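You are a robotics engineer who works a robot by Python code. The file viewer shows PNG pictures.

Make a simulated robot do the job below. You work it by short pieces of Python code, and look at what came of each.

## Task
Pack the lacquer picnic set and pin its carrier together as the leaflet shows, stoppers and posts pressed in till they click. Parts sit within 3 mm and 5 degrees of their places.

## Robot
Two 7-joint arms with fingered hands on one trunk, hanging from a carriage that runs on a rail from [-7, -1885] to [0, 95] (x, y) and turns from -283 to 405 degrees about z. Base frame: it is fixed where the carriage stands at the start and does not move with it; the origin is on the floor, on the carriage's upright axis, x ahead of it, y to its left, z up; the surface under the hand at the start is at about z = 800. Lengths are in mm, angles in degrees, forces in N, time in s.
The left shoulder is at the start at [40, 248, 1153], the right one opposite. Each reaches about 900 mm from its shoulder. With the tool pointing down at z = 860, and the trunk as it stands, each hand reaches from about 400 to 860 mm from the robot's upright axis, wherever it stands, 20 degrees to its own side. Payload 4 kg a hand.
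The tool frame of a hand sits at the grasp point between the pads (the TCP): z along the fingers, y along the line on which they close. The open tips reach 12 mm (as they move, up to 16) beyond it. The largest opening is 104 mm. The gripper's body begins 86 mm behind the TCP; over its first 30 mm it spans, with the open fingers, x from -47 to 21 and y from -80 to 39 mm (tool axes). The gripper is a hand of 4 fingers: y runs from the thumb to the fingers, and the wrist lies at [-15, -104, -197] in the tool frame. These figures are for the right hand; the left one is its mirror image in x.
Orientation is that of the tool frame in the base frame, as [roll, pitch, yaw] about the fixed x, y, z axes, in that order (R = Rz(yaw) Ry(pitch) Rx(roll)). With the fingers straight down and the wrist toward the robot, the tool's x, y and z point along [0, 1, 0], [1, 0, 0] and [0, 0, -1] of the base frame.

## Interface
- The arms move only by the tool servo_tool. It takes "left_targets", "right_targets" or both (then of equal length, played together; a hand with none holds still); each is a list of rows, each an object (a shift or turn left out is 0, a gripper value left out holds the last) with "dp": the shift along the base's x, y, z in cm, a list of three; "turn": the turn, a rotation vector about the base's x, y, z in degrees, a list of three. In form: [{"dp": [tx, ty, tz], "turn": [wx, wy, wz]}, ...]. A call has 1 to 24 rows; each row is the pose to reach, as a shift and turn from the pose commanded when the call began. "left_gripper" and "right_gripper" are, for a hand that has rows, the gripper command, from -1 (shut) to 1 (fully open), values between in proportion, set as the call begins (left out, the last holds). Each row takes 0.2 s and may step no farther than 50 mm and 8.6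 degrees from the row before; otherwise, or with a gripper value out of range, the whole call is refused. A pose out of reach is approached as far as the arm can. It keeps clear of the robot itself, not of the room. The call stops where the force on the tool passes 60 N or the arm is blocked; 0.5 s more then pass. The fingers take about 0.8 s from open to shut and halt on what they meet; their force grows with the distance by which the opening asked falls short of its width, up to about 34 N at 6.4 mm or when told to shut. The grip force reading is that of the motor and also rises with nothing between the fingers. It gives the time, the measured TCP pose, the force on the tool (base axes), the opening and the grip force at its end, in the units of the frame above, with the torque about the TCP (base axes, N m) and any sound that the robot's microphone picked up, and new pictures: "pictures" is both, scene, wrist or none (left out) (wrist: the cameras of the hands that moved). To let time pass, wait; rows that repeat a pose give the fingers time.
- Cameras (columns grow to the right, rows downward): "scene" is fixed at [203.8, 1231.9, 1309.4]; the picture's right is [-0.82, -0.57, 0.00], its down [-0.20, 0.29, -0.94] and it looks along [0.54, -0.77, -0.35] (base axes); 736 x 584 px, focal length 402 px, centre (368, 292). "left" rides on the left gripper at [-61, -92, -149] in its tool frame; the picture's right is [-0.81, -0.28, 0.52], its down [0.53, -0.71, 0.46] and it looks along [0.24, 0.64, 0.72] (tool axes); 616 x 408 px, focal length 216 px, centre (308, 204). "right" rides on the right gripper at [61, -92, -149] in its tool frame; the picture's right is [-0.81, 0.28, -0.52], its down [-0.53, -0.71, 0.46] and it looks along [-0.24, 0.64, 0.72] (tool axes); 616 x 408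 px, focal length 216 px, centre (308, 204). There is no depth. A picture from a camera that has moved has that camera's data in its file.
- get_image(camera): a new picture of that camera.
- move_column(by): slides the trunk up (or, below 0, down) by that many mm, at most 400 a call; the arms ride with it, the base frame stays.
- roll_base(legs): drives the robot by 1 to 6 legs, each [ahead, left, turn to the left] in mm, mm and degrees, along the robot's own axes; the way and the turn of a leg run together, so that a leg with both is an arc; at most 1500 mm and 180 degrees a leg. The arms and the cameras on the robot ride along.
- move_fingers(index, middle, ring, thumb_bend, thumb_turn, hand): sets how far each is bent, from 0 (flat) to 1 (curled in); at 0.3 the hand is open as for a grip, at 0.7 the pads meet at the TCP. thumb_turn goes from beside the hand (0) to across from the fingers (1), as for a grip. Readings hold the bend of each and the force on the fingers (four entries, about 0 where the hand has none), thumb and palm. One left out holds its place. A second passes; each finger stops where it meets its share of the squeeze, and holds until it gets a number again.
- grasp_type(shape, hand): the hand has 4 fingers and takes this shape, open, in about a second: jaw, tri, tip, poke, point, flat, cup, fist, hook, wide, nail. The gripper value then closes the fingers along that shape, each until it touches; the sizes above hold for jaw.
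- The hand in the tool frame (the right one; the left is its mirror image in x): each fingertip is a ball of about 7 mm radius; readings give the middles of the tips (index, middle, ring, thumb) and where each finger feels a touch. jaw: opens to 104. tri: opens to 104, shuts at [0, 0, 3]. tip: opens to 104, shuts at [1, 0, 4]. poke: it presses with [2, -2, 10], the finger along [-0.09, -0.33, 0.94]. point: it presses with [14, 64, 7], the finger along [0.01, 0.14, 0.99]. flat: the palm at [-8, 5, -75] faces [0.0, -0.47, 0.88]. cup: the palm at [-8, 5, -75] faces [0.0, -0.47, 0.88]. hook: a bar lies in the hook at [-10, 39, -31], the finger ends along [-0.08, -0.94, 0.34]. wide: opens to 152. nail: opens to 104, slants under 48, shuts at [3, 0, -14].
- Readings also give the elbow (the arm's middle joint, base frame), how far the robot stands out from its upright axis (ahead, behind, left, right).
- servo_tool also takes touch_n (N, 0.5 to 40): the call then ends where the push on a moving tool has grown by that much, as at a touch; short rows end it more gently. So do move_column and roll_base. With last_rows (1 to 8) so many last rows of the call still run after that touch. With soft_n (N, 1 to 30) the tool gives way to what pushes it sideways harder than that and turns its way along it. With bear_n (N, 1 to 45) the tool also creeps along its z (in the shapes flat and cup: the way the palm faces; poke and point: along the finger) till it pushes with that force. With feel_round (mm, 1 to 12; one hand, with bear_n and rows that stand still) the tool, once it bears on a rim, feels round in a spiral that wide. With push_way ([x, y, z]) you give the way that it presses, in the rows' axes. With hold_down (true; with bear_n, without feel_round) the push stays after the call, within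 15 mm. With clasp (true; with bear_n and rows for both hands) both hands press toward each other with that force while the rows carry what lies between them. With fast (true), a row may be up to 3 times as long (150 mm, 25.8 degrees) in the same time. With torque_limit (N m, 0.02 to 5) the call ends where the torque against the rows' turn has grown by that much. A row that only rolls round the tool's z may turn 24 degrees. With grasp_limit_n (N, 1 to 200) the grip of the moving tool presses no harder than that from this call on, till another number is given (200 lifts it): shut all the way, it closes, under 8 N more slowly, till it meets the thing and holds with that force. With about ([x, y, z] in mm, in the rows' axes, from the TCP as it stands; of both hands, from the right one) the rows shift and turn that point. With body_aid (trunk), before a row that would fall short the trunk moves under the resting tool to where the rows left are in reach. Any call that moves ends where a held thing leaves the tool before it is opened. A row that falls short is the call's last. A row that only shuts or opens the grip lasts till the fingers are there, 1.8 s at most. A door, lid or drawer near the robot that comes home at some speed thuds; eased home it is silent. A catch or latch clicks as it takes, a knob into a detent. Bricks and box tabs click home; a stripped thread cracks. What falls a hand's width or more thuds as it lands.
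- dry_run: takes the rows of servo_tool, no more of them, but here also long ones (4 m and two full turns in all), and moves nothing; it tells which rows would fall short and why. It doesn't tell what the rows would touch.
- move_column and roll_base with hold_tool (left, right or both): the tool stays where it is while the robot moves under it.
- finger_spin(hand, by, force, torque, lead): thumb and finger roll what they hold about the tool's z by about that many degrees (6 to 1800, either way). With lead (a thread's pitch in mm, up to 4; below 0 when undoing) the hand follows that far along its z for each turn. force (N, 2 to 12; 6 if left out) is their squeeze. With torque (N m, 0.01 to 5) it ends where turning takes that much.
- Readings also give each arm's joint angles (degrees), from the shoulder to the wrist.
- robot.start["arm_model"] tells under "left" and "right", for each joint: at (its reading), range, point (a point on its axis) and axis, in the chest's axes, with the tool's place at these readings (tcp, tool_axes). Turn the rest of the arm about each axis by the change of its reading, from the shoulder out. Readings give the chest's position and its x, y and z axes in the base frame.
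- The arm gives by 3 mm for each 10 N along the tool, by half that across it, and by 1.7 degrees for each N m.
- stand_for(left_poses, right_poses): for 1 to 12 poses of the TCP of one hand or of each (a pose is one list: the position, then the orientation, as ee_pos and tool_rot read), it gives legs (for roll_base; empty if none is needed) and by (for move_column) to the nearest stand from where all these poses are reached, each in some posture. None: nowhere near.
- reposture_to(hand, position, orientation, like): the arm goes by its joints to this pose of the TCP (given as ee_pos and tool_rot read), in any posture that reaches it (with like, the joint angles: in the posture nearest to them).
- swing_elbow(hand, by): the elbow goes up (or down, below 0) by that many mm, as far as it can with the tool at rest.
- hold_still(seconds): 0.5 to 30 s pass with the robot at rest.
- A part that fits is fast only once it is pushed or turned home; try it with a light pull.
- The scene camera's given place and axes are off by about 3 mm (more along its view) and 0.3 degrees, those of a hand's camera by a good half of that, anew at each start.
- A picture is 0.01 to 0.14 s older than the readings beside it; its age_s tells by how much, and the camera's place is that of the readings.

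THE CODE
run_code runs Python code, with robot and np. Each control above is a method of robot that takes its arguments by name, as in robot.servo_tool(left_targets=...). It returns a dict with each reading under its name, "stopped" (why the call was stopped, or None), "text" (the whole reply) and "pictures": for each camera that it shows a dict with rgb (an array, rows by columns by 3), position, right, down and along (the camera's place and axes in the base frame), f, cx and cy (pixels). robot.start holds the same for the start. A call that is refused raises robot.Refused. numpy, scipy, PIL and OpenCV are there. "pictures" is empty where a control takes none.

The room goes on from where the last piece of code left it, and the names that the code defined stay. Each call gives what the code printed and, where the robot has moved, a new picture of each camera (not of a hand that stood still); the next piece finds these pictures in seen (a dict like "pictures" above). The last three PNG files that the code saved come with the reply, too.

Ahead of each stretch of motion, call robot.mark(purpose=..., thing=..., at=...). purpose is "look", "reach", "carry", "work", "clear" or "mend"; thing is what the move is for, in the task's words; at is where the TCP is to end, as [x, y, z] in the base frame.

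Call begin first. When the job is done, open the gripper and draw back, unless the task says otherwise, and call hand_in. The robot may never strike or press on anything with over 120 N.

Request:
begin()

```text
The code runs in /workdir/runs/start0.
clock: 0.0
left_ee_pos: [428.7, 260.4, 1062.8]
left_tool_rot: [180.0, 0.0, 89.9]
left_force: [0.8, -0.1, 0.1]
left_wrist_torque: [-0.01, 0.02, -0.01]
left_gripper_width: 103.5
left_grip_force: 0.1
left_shape: jaw
left_bend: [0.3, 0.3, 0.3, 0.3, 0.97]
left_finger forces: [0.0, 0.0, 0.1, 0.0, 0.0, 0.0]
left_fingertips: [[-5.8, 57.7, 2.9], [11.3, 59.0, 4.2], [28.1, 60.1, 0.0], [0.0, -58.7, 3.1]]
left_joint angles: [40.4, 48.2, -11.7, 137.0, 54.9, -115.0, 44.7]
left_elbow: [204.3, 486.8, 1006.4]
right_ee_pos: [612.8, -172.2, 1072.7]
right_tool_rot: [179.9, 0.1, 89.8]
right_force: [0.2, -0.3, 0.5]
right_wrist_torque: [-0.04, -0.04, -0.01]
right_gripper_width: 103.4
right_grip_force: 0.1
right_shape: jaw
right_bend: [0.3, 0.3, 0.3, 0.3, 0.97]
right_finger forces: [0.0, 0.0, 0.0, 0.1, 0.0, 0.1]
right_fingertips: [[6.1, 58.3, 3.9], [-10.2, 59.0, 3.1], [-28.0, 59.3, -0.4], [-0.8, -58.2, 2.5]]
right_joint angles: [55.1, 10.7, -18.2, 98.9, 16.6, -112.5, 21.0]
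right_elbow: [317.4, -298.5, 993.6]
trunk travel left (down, up): [-275.0, 488.0]
robot x, y, heading: [2.9, -0.3, -0.0]
stands out: [689.0, 94.0, 568.0, 365.0]
chest position: [-0.5, 0.7, 1153.1]
chest axes: [[1.0, 0.0, 0.0], [0.0, 1.0, 0.0], [0.0, 0.0, 1.0]]
at 0 s; pictures: scene, right, left
```

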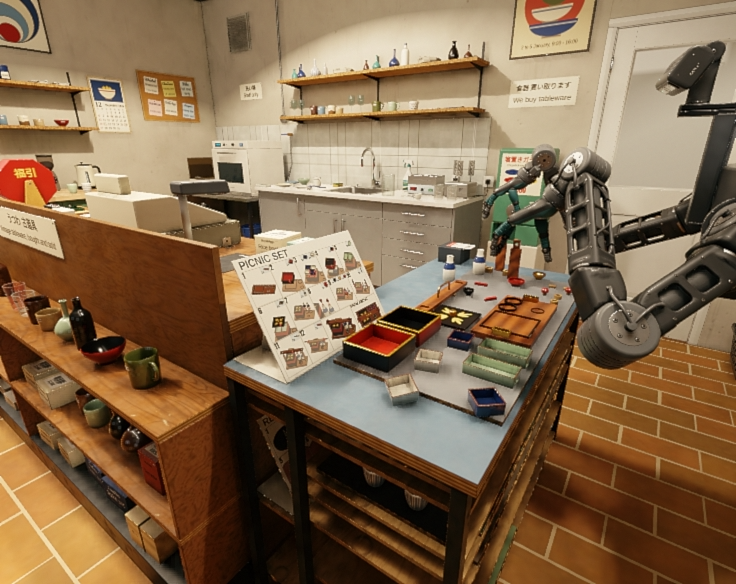

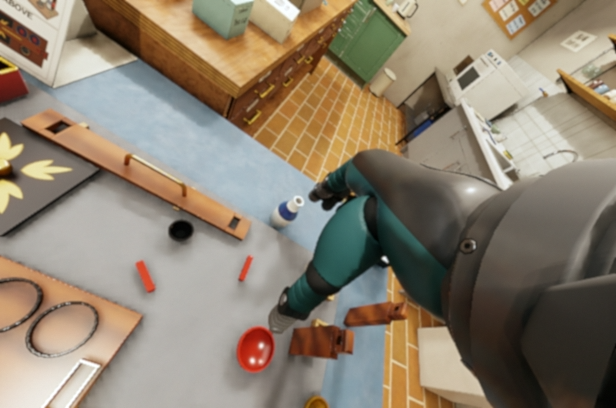

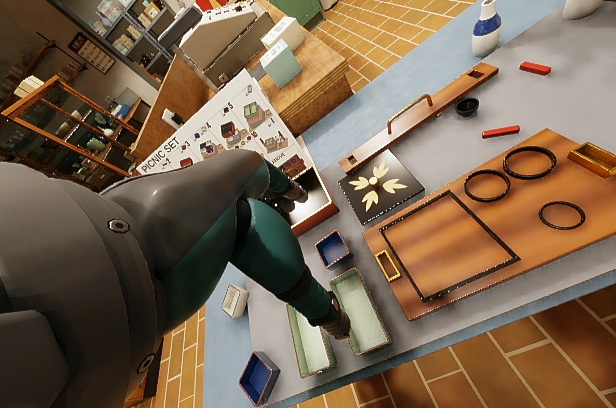

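```python
import numpy as np, cv2, os
from PIL import Image
print(robot.start.keys())
print(robot.start['arm_model'])
P=robot.start['pictures']
for k,v in P.items():
    print(k,{a:(b if a!='rgb' else b.shape) for a,b in v.items()})
def crop(p,box,s,name):
    im=Image.fromarray(p['rgb'] if isinstance(p,dict) else p).crop(box)
    im=im.resize((int(im.width*s),int(im.height*s)),Image.LANCZOS)
    im.save(name)
crop(P['scene'],(220,220,400,390),6,'a.png')
crop(P['scene'],(330,220,590,430),5,'b.png')
print(os.getcwd(), os.listdir('.'))
```

```text
dict_keys(['stopped', 'text', 'clock', 'left_ee_pos', 'left_tool_rot', 'left_force', 'left_wrist_torque', 'left_gripper_width', 'left_grip_force', 'left_shape', 'left_bend', 'left_finger forces', 'left_fingertips', 'left_joint angles', 'left_elbow', 'right_ee_pos', 'right_tool_rot', 'right_force', 'right_wrist_torque', 'right_gripper_width', 'right_grip_force', 'right_shape', 'right_bend', 'right_finger forces', 'right_fingertips', 'right_joint angles', 'right_elbow', 'trunk travel left (down, up)', 'robot x, y, heading', 'stands out', 'chest position', 'chest axes', 'pictures', 'arm_model'])
{'left': {'at': [40.36, 48.23, -11.65, 136.97, 54.86, -115.01, 44.66], 'range': [[-66.0, 170.0], [-23.0, 147.0], [-147.0, 147.0], [2.0, 144.0], [-164.0, 164.0], [-115.0, 115.0], [-172.0, 172.0]], 'point': [[40.0, 176.5, 0.0], [40.0, 248.3, 0.0], [82.0, 320.9, -49.4], [205.9, 486.1, -148.7], [263.3, 427.1, -66.1], [325.5, 274.8, 107.4], [358.6, 274.8, 63.4]], 'axis': [[0.0, -1.0, 0.0], [0.762, 0.0, 0.6476], [-0.4314, -0.7458, 0.5076], [0.3191, -0.6525, -0.6874], [-0.2604, 0.637, -0.7256], [-0.5614, -0.7113, -0.423], [-0.6017, 0.0, 0.7987]], 'slides': [False, False, False, False, False, False, False], 'tcp': [429.9, 259.8, -89.9], 'tool_axes':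 [[0.0001, 1.0, 0.0], [1.0, -0.0001, -0.0001], [-0.0001, 0.0, -1.0]]}, 'right': {'at': [55.15, 10.69, -18.19, 98.9, 16.64, -112.48, 21.03], 'range': [[-66.0, 170.0], [-23.0, 147.0], [-147.0, 147.0], [2.0, 144.0], [-164.0, 164.0], [-115.0, 115.0], [-172.0, 172.0]], 'point': [[40.0, -176.5, 0.0], [40.0, -248.3, 0.0], [118.5, -266.3, -54.6], [319.8, -299.0, -159.2], [398.7, -265.9, -80.0], [508.3, -186.6, 117.0], [541.4, -186.6, 73.1]], 'axis': [[0.0, -1.0, 0.0], [-0.5715, 0.0, -0.8206], [0.8064, -0.1855, -0.5615], [0.0338, -0.9335, 0.3569], [0.4586, 0.3317, 0.8244], [0.2867, -0.9333, 0.2161], [0.6018, 0.0, -0.7986]], 'slides': [False, False, False, False, False, False, False], 'tcp': [612.8, -171.6, -80.2], 'tool_axes': [[-0.0002, 1.0, -0.0001], [1.0, 0.0002, 0.0], [0.0, -0.0001, -1.0]]}}
scene {'position': array([ 203.8, 1231.9, 1309.4]), 'right': array([-0.8201, -0.5722,  0.    ]), 'down': array([-0.199 ,  0.2852, -0.9376]), 'along': array([ 0.5365, -0.7689, -0.3478]), 'f': 402.3, 'cx': 368.0, 'cy': 292.0, 'age_s': 0.035, 'rgb': (584, 736, 3)}
right {'position': array([ 520.2, -110.2, 1223.2]), 'right': array([ 0.2749, -0.8104,  0.5174]), 'down': array([-0.7128, -0.533 , -0.456 ]), 'along': array([ 0.6453, -0.2434, -0.7241]), 'f': 216.4, 'cx': 308.0, 'cy': 204.0, 'age_s': 0.046, 'rgb': (408, 616, 3)}
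left {'position': array([ 337.1,  198.2, 1212.3]), 'right': array([-0.2762, -0.8096, -0.5179]), 'down': array([-0.7133,  0.5339, -0.4542]), 'along': array([ 0.6442,  0.244 , -0.7248]), 'f': 216.4, 'cx': 308.0, 'cy': 204.0, 'age_s': 0.044, 'rgb': (408, 616, 3)}
/workdir/runs/start0 ['now.json', '.link', '.new', 'a.png', '.mark', '.shown', 'printed.txt', 'pics', 'b.png']
at 0 s; pictures: a.png, b.png
```

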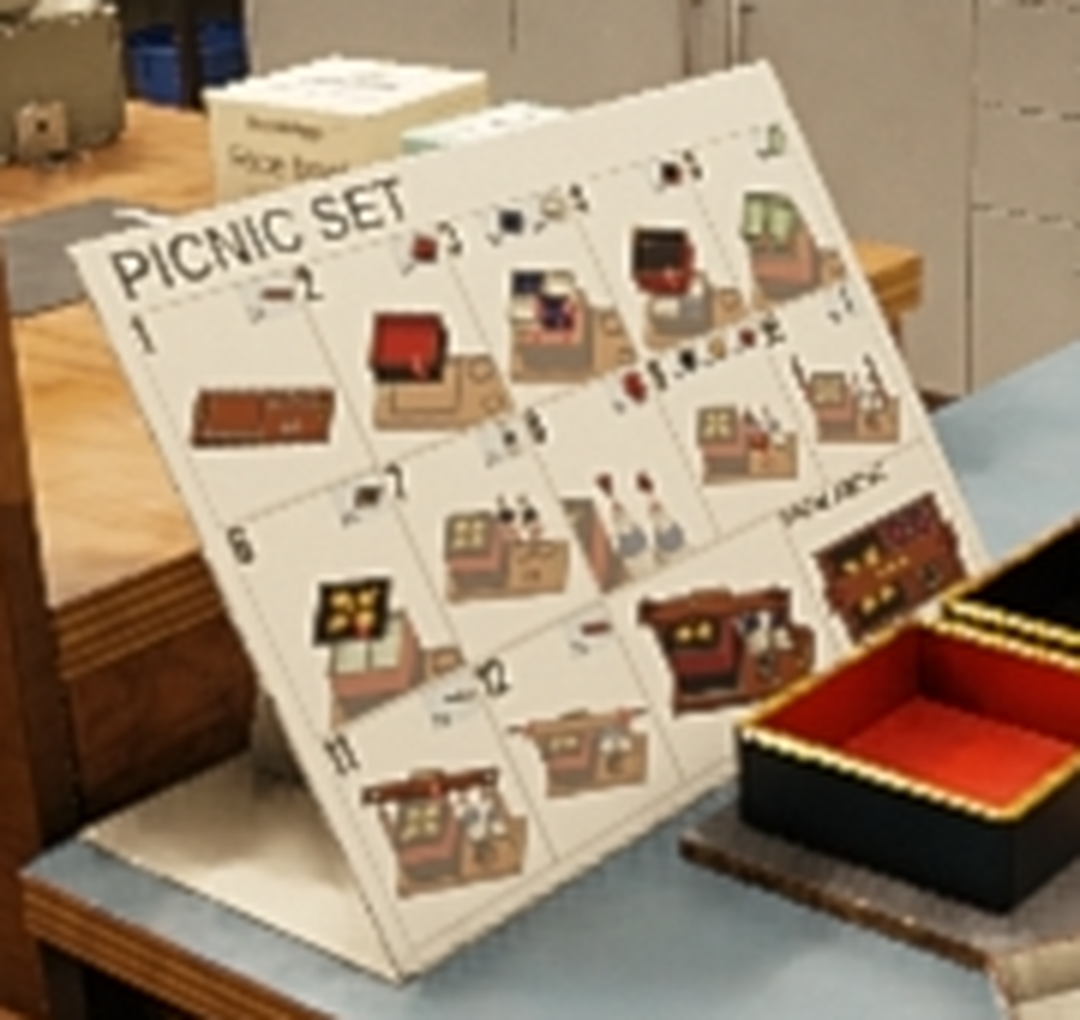

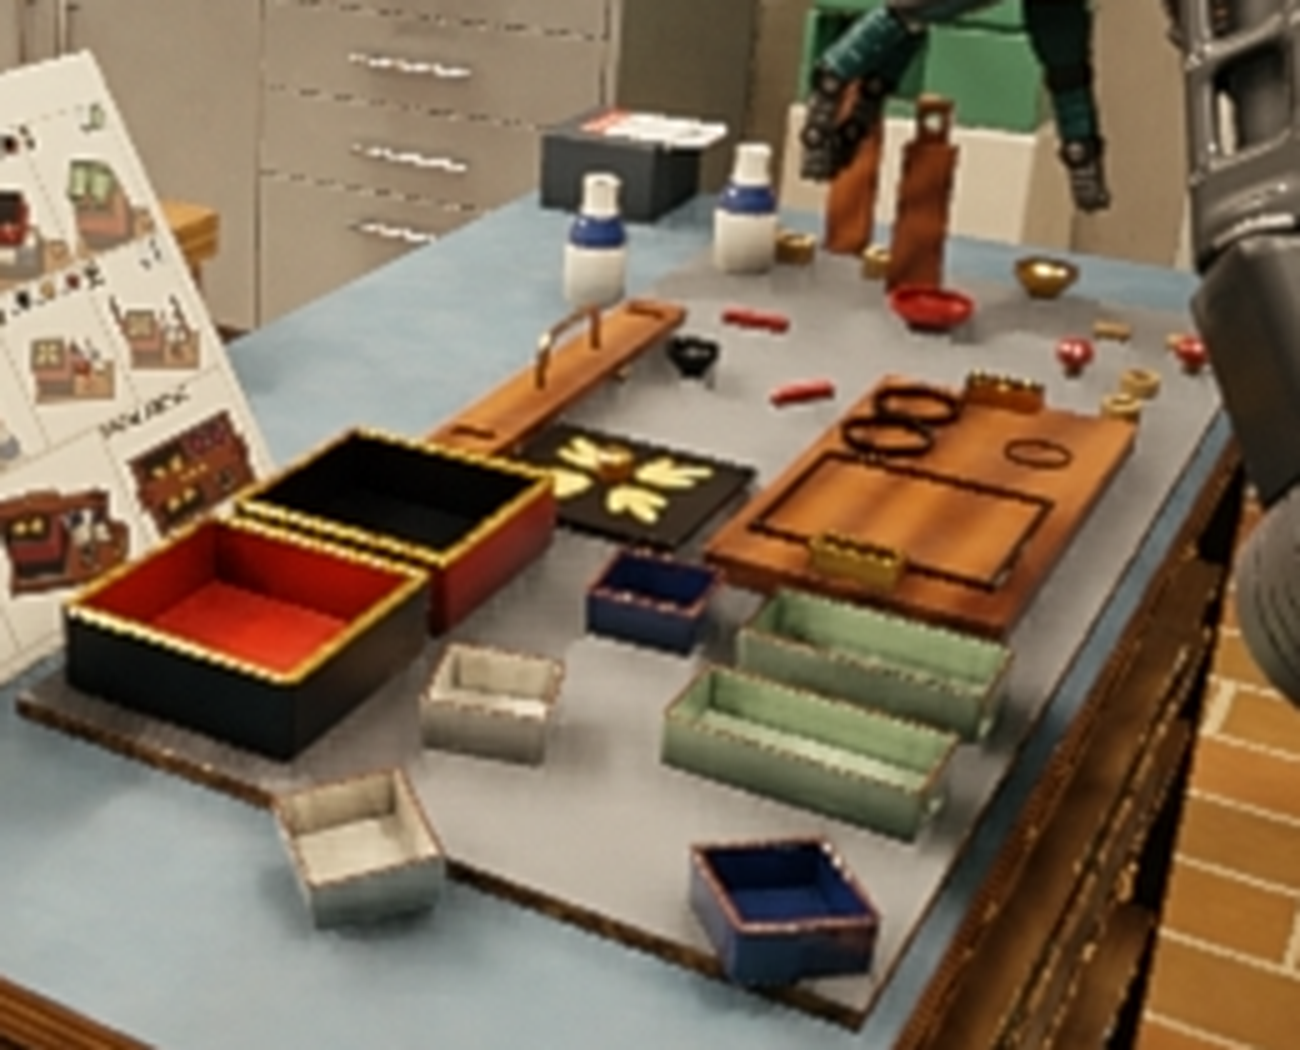

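```python
def avg(cam,n=6):
    ps=[robot.get_image(camera=cam) for i in range(n)]
    ps=[p['pictures'][cam] if 'pictures' in p else p for p in ps]
    q=dict(ps[0]); q['rgb']=np.clip(np.mean([p['rgb'].astype(float) for p in ps],0)+.5,0,255).astype(np.uint8)
    return q
r=robot.get_image(camera='left'); print(r.keys())
S0=avg('scene');L0=avg('left');R0=avg('right')
crop(L0,(120,0,616,408),3,'a.png')
crop(R0,(0,60,420,408),3.4,'b.png')
crop(S0,(430,230,590,330),9,'c.png')
```

```text
dict_keys(['stopped', 'text', 'taken', 'pictures'])
at 0 s; pictures: a.png, b.png, c.png
```

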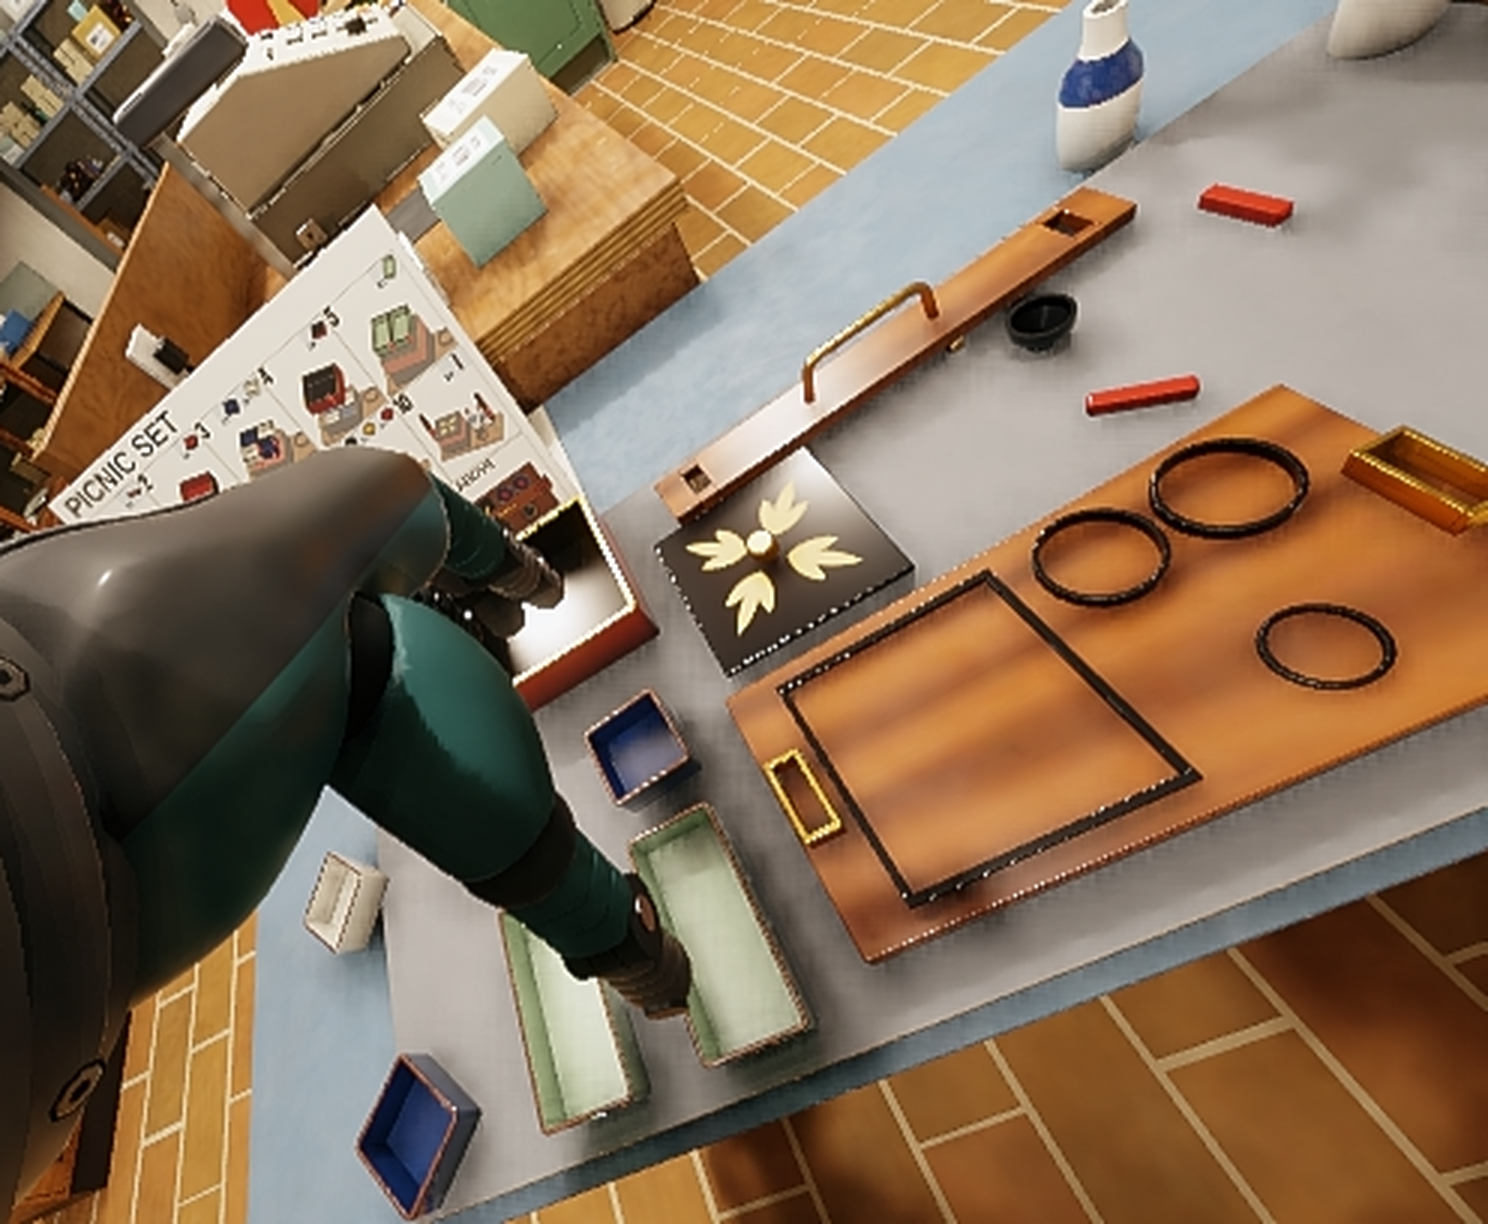

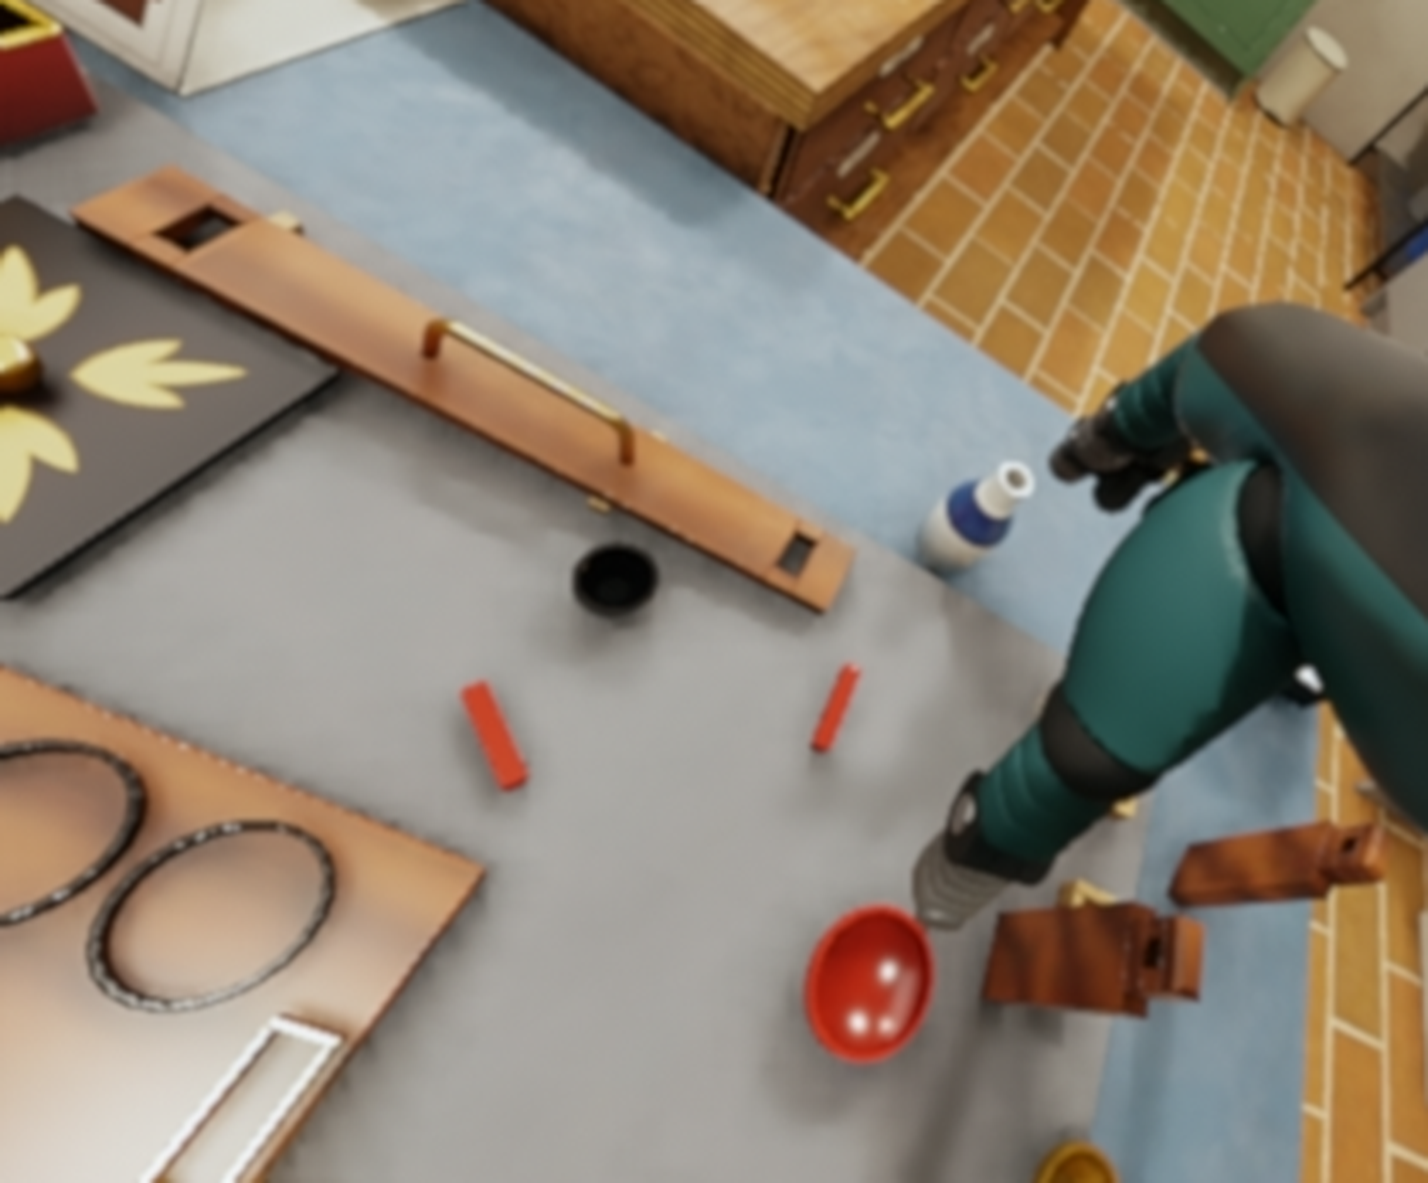

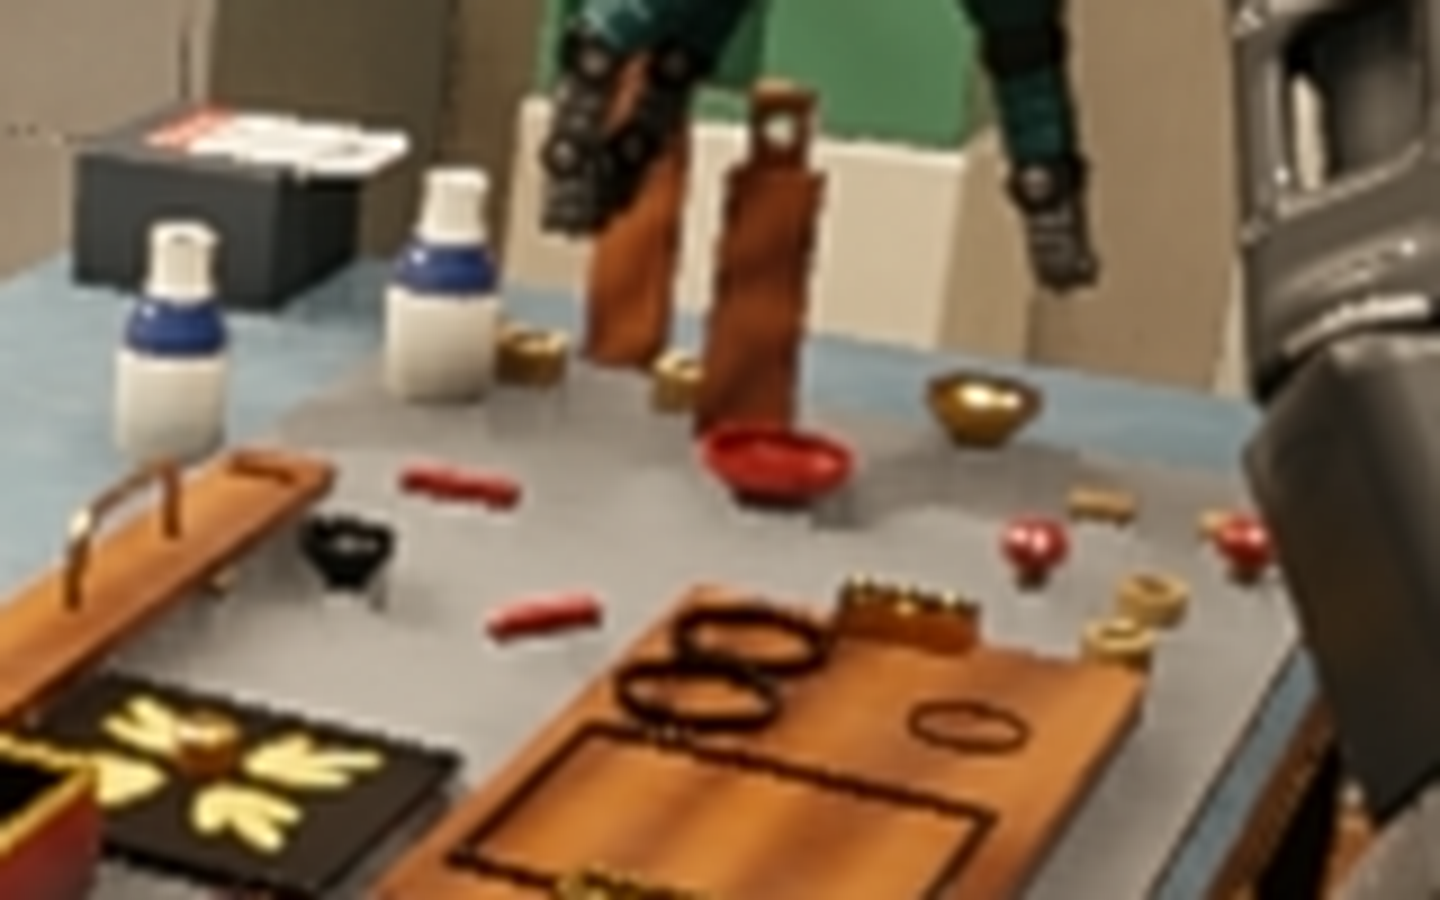

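```python
from scipy.spatial.transform import Rotation as Rot
from scipy.optimize import least_squares
from PIL import ImageDraw
np.set_printoptions(precision=1,suppress=True)
def axes(p):
    M=np.array([p['right'],p['down'],p['along']],float)
    U,_,V=np.linalg.svd(M); return U@V
def ray(p,u,v):
    d=axes(p).T@np.array([(u-p['cx'])/p['f'],(v-p['cy'])/p['f'],1.]); return d/np.linalg.norm(d)
def bp(p,u,v,z):
    d=ray(p,u,v); o=np.array(p['position'],float); return o+d*(z-o[2])/d[2]
def proj(p,X):
    X=np.asarray(X,float); c=(X-np.array(p['position']))@axes(p).T
    return np.stack([p['cx']+p['f']*c[...,0]/c[...,2],p['cy']+p['f']*c[...,1]/c[...,2]],-1)
def tri(*obs):
    A=np.zeros((3,3));b=np.zeros(3)
    for p,u,v in obs:
        d=ray(p,u,v);M=np.eye(3)-np.outer(d,d);A+=M;b+=M@np.array(p['position'])
    X=np.linalg.solve(A,b)
    return X,[np.round(proj(p,X)-[u,v],1).tolist() for p,u,v in obs]
def ortho(p,z,xr,yr,s=2,name=None,grid=50,ret=False):
    # up = +x, left = +y ; pixel coords: u continuous with pixel centre at +0.5
    xs=xr[1]-(np.arange(int((xr[1]-xr[0])*s))+.5)/s; ys=yr[1]-(np.arange(int((yr[1]-yr[0])*s))+.5)/s
    Y,X=np.meshgrid(ys,xs); W=np.stack([X,Y,np.full_like(X,z)],-1)
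    uv=(proj(p,W)-.5).astype(np.float32)
    im=cv2.remap(p['rgb'],uv[...,0],uv[...,1],cv2.INTER_CUBIC)
    dep=(W-np.array(p['position']))@axes(p)[2]; im[dep<=0]=0
    if ret and not grid: return im
    I=Image.fromarray(im); d=ImageDraw.Draw(I,'RGBA')
    if grid:
        for x in range(int(np.ceil(xr[0]/grid)*grid),int(xr[1])+1,grid):
            r=(xr[1]-x)*s; d.line([(0,r),(I.width,r)],fill=(0,255,255,70)); d.text((2,r),str(x),fill=(0,255,255,255))
        for y in range(int(np.ceil(yr[0]/grid)*grid),int(yr[1])+1,grid):
            c=(yr[1]-y)*s; d.line([(c,0),(c,I.height)],fill=(0,255,255,70)); d.text((c+2,2),str(y),fill=(0,255,255,255))
    if name: I.save(name)
    return I
def gcrop(p,box,s,name,step=10,pts=None,lines=None):
    im=Image.fromarray(p['rgb']).crop(box); im=im.resize((int(im.width*s),int(im.height*s)),Image.BICUBIC)
    d=ImageDraw.Draw(im,'RGBA')
    if step:
      for u in range(-(-box[0]//step)*step,box[2],step):
        c=(u-box[0])*s; d.line([(c,0),(c,8)],fill=(0,255,255,255)); d.text((c+2,8),str(u),fill=(0,255,255,255))
        for v in range(-(-box[1]//step)*step,box[3],step):
            r=(v-box[1])*s; d.point([(c,r),(c+1,r),(c,r+1),(c-1,r),(c,r-1)],fill=(0,255,255,200))
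      for v in range(-(-box[1]//step)*step,box[3],step):
        r=(v-box[1])*s; d.line([(0,r),(8,r)],fill=(0,255,255,255)); d.text((10,r),str(v),fill=(0,255,255,255))
    if pts is not None:
        for X in pts:
            u,v=(proj(p,X)-box[:2])*s; d.ellipse([u-3,v-3,u+3,v+3],outline=(255,0,255,255))
    if lines is not None:
        for Ln in lines:
            uv=(proj(p,np.array(Ln))-box[:2])*s; d.line([tuple(a) for a in uv],fill=(0,255,0,200),width=1)
    if name: im.save(name)
    return im
# a few triangulations
print('board corner', tri((L0,120+1281/3,386/3),(R0,484/3.4,60+872/3.4),(S0,430+700/9,230+587/9)))
print('pin1', tri((L0,120+1143/3,393/3),(R0,493/3.4,60+735/3.4),(S0,430+545/9,230+618/9)))
print('pin2', tri((L0,120+1246/3,203/3),(R0,836/3.4,60+708/3.4),(S0,430+460/9,230+487/9)))
print('flask1 top', tri((L0,120+1104/3,6/3),(R0,1015/3.4,60+480/3.4),(S0,430+183/9,230+232/9)))
print('lid knob', tri((L0,120+762/3,543/3),(S0,430+203/9,230+728/9)))
print('leaflet TR', tri((L0,120+374/3,205/3),(S0,220+768/6,220+60/6)))
print('leaflet TL', tri((L0,120+48/3,510/3),(S0,220+68/6,220+247/6)))
print('leaflet BR', tri((R0,182/3.4,60+95/3.4),(L0,120+580/3,500/3)))
print('leaflet BL', bp(S0,220+402/6,220+982/6,790))
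ortho(L0,810,(250,950),(-500,700),1.2,'a.png')
ortho(R0,810,(250,950),(-600,600),1.2,'b.png')
ortho(S0,810,(250,1000),(-600,750),1.1,'c.png')
```

```text
board corner (array([539.7, -82.5, 826.3]), [[-4.0, -0.0], [1.4, -0.0], [1.3, 0.1]])
pin1 (array([586.2, -51.3, 813.9]), [[-3.8, 0.6], [2.2, -0.1], [1.5, -0.0]])
pin2 (array([ 666.7, -181.3,  812.2]), [[-3.7, 1.2], [1.4, -0.3], [1.4, 0.1]])
flask1 top (array([ 807.8, -201.5,  894.5]), [[-2.3, 1.1], [1.2, -0.3], [0.9, 0.3]])
lid knob (array([630.6, 171.1, 832.8]), [[-1.0, -1.3], [0.8, 0.8]])
leaflet TR (array([ 946.1,  274.2, 1061.8]), [[0.2, 0.2], [-0.0, -0.2]])
leaflet TL (array([ 945.5,  699.1, 1062.2]), [[-0.2, -0.2], [0.1, 0.3]])
leaflet BR (array([795. , 275.9, 808.1]), [[-0.3, -3.6], [1.8, 1.1]])
leaflet BL [811.  687.2 790. ]
at 0 s; pictures: a.png, b.png, c.png
```

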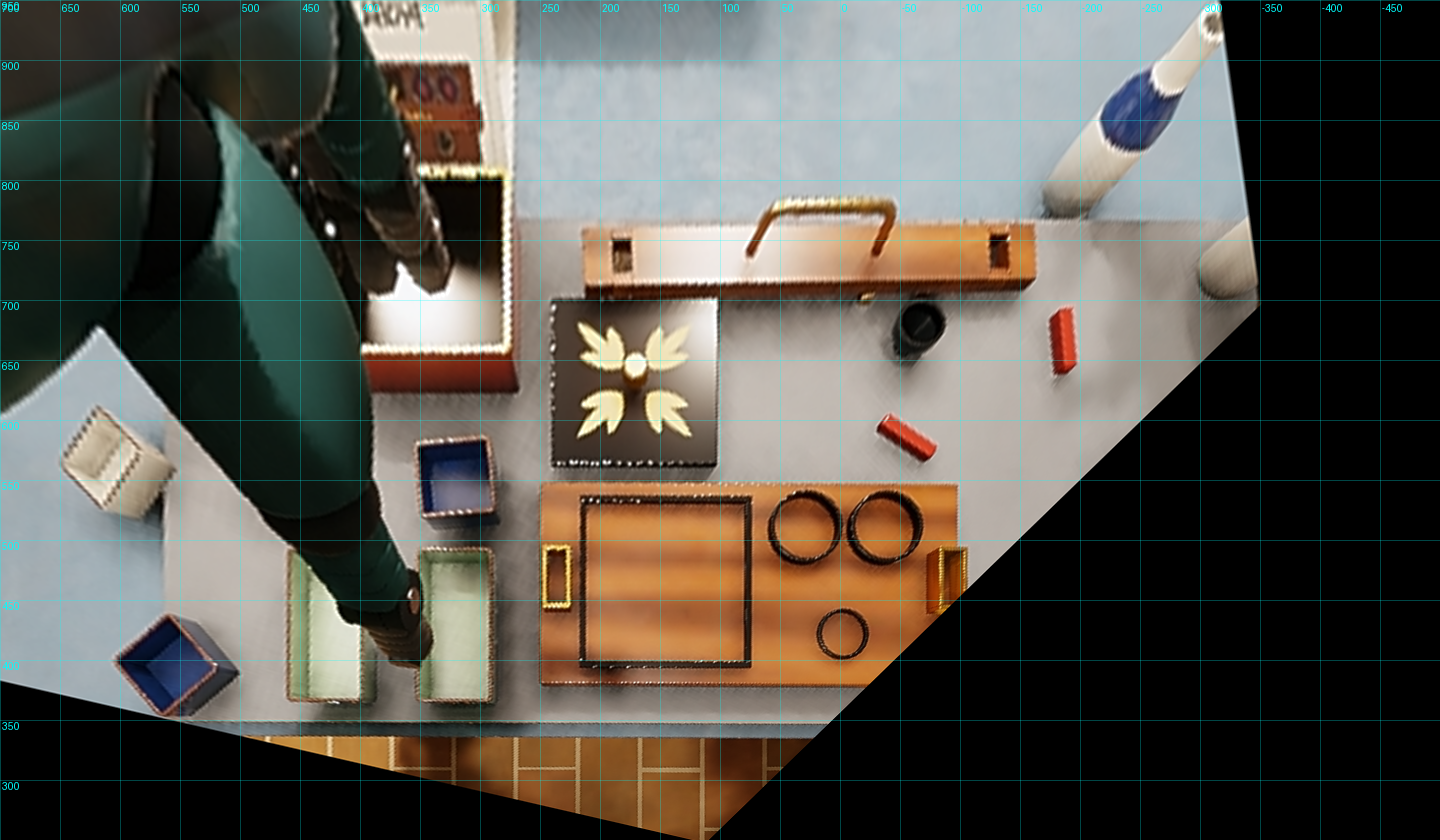

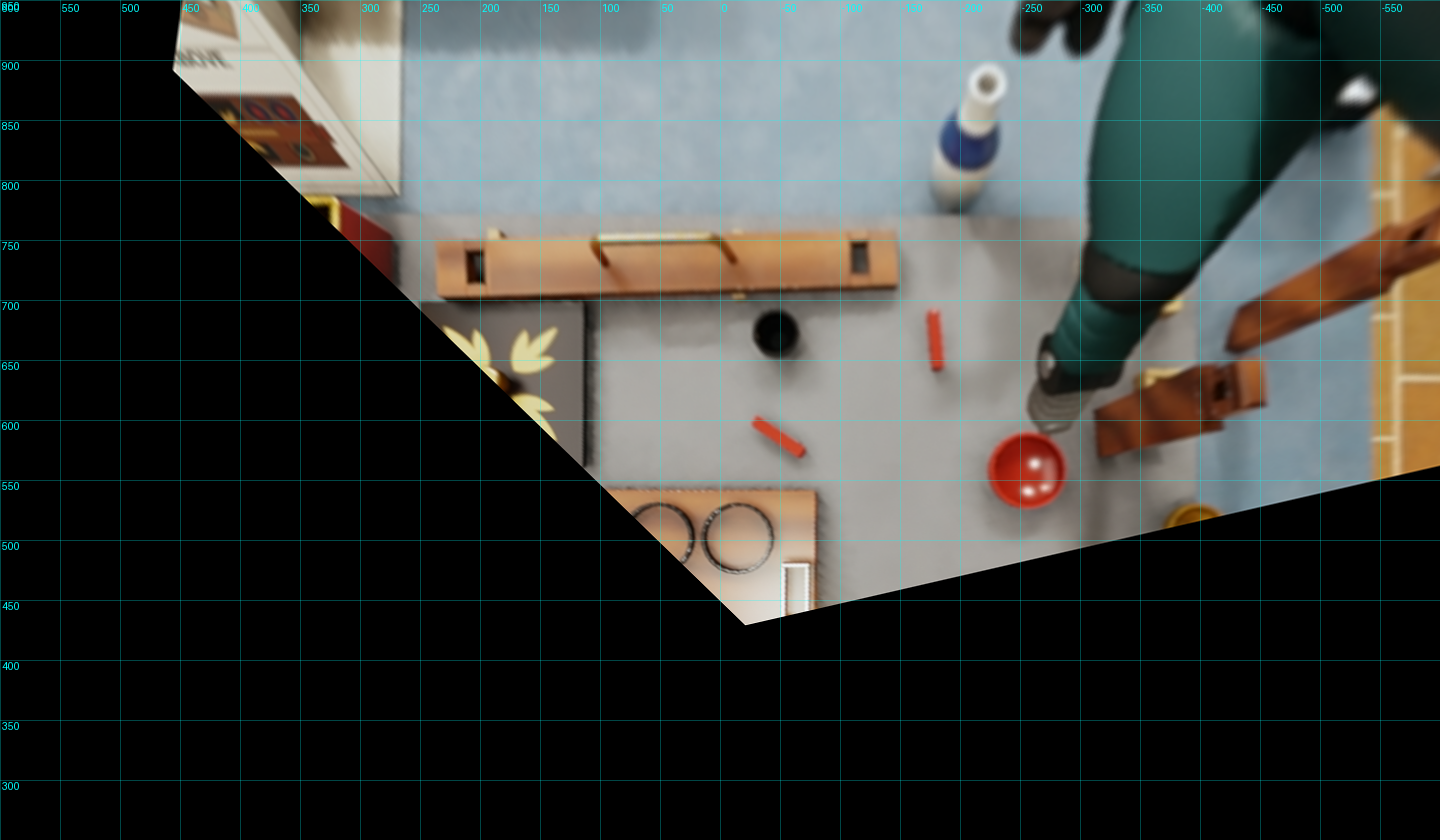

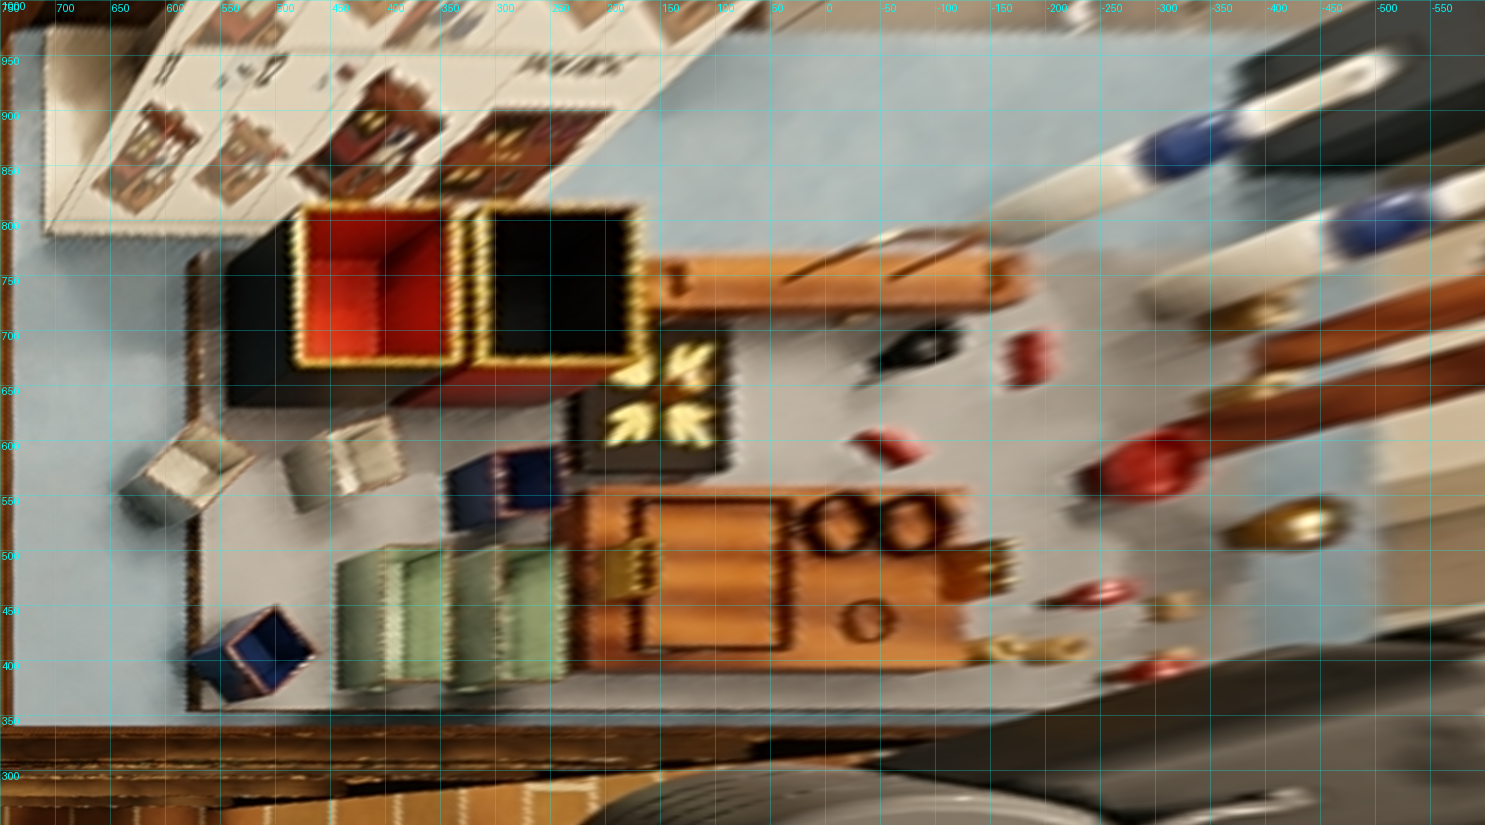

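```python
def plane_img(p,O,U,V,w,h,s,name=None):
    a=(np.arange(int(w*s))+.5)/s; b=(np.arange(int(h*s))+.5)/s
    A,B=np.meshgrid(a,b); W=np.array(O)+A[...,None]*np.array(U)+B[...,None]*np.array(V)
    uv=(proj(p,W)-.5).astype(np.float32)
    im=cv2.remap(p['rgb'],uv[...,0],uv[...,1],cv2.INTER_LANCZOS4)
    if name: Image.fromarray(im).save(name)
    return im
LO=np.array([946,705,1062.]);LU=np.array([0,-1,0.]);LV=np.array([795-946,0,805-1062.]);LV/=np.linalg.norm(LV)
plane_img(S0,LO,LU,LV,440,305,3.4,'a.png');plane_img(L0,LO,LU,LV,440,305,3.4,'b.png');
print(robot.start['text'][:300])
```

```text
clock: 0.0
left_ee_pos: [428.7, 260.4, 1062.8]
left_tool_rot: [180.0, 0.0, 89.9]
left_force: [0.8, -0.1, 0.1]
left_wrist_torque: [-0.01, 0.02, -0.01]
left_gripper_width: 103.5
left_grip_force: 0.1
left_shape: jaw
left_bend: [0.3, 0.3, 0.3, 0.3, 0.97]
left_finger forces: [0.0, 0.0, 0.1, 0.0, 0.0, 0.0
at 0 s; pictures: a.png, b.png
```

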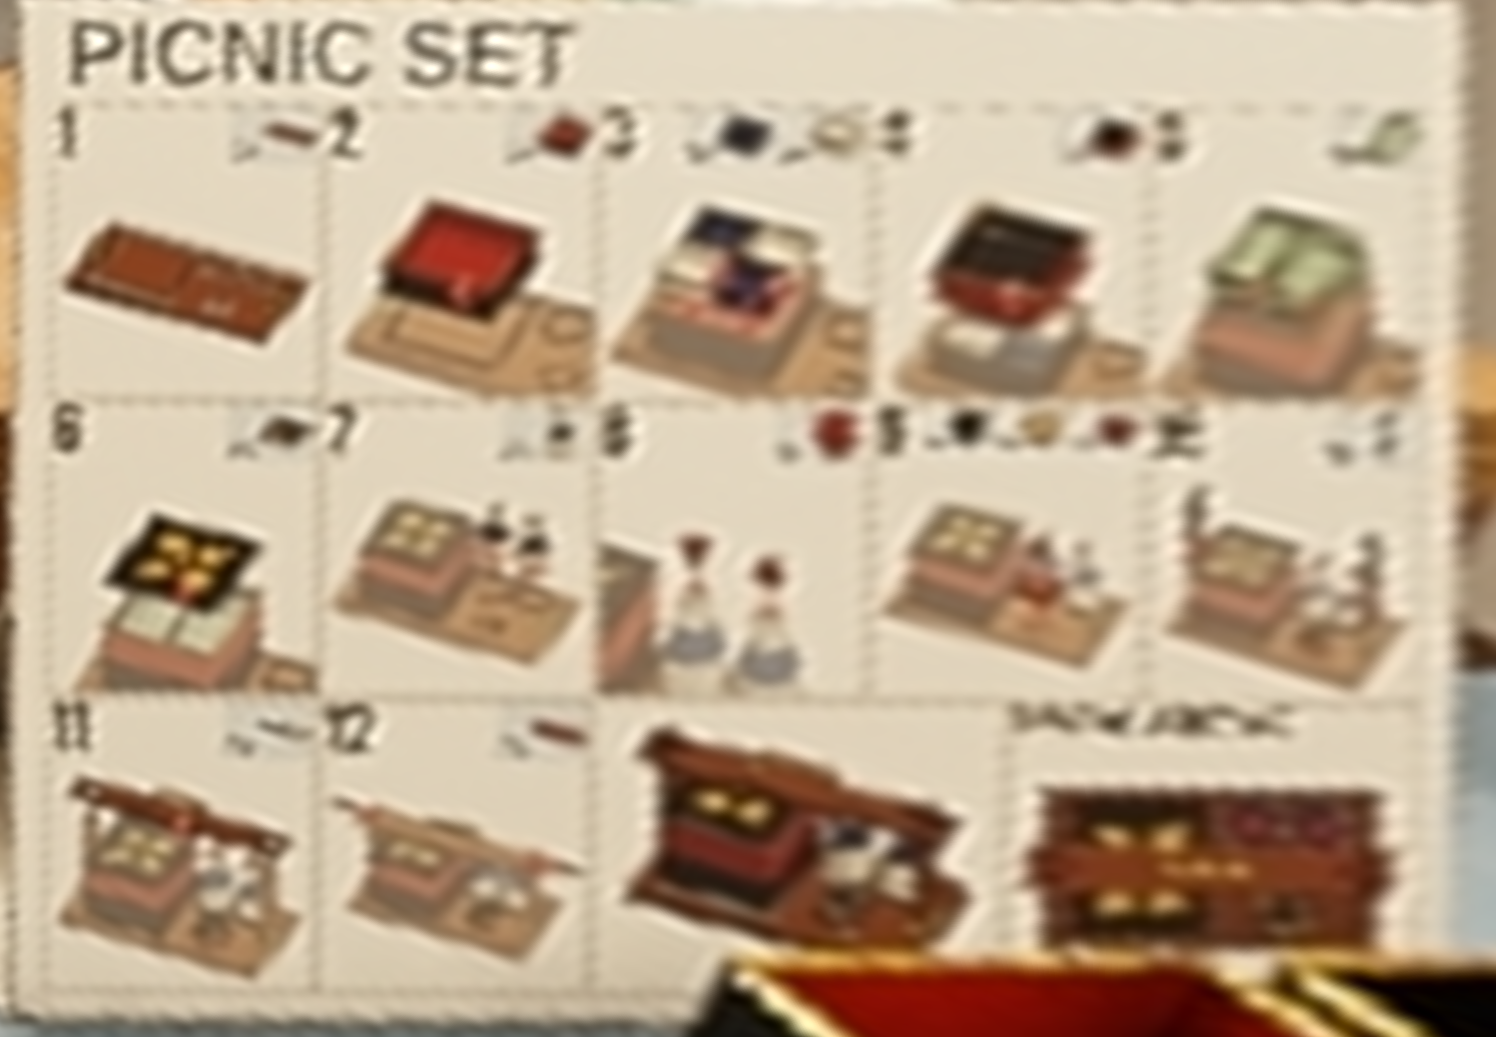

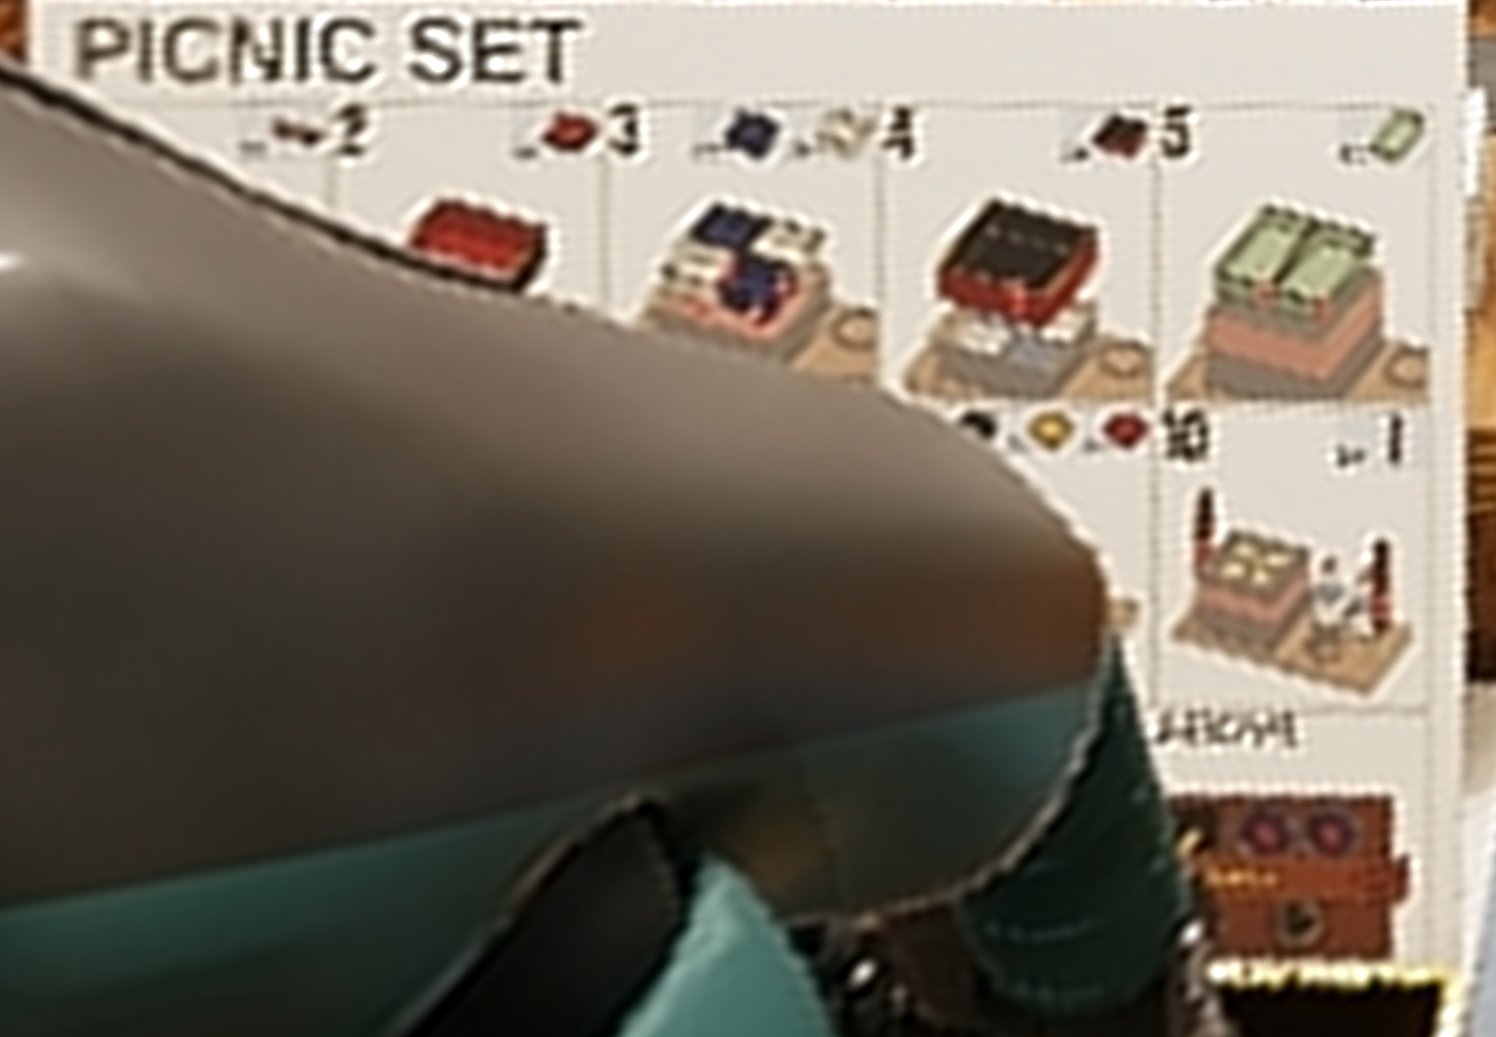

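```python
ST=dict(robot.start)
def upd(r):
    for k,v in r.items():
        if k!='pictures': ST[k]=v
    return r
def pos(h): return np.array(ST[h+'_ee_pos'],float)
def rot(h): return Rot.from_euler('xyz',ST[h+'_tool_rot'],degrees=True)
RD=Rot.from_matrix(np.array([[0,1,0],[1,0,0],[0,0,-1.]]).T)
def ori(yaw=0,pitch=0,roll=0):
    # default down pose, tilted about base y (pitch) and x (roll), then turned about base z
    return Rot.from_euler('z',yaw,degrees=True)*Rot.from_euler('x',roll,degrees=True)*Rot.from_euler('y',pitch,degrees=True)*RD
def rowof(h,p,R,base=None):
    p0,R0_=base if base else (pos(h),rot(h))
    return {'dp':((np.array(p,float)-p0)/10).round(4).tolist(),'turn':(R*R0_.inv()).as_rotvec(degrees=True).round(3).tolist()}
def dry(h,poses):
    rows=[rowof(h,p,R) for p,R in poses]
    r=robot.dry_run(**{h+'_targets':rows}); return r['text']
print(dry('left',[((690,483,930),RD),((697,483,835),RD),((697,483,900),RD),((462,148,900),RD),((462,148,850),RD),((462,148,950),RD),((400,560,900),RD),((400,560,830),RD)]))
print(dry('right',[((800,-200,950),RD),((800,-200,880),RD),((730,-330,880),RD),((730,-330,1000),RD),((660,-420,960),RD),((500,0,1000),RD),((460,-70,1020),RD),((460,230,1020),RD)]))
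gcrop(S0,(335,300,450,378),12,'a.png')
gcrop(S0,(375,325,540,425),9,'b.png')
```

```text
every row is in reach
left fingertips at the last pose, as now bent (base frame): [[459.0, 554.0, 827.0], [460.0, 571.0, 826.0], [461.0, 588.0, 830.0], [342.0, 559.0, 828.0]]
right hand would fall short: row 8 (row 8: the arm would meet the other arm; short by 66.0 mm and 0.0 degrees; the last pose is in reach with the trunk moved by -150.0 mm; with body_aid the robot looks for a place from which the rows are in reach)
right fingertips at the last pose, as now bent (base frame): [[518.0, 237.0, 1017.0], [519.0, 220.0, 1016.0], [519.0, 203.0, 1020.0], [401.0, 230.0, 1018.0]]
at 0 s; pictures: scene, a.png, b.png
```

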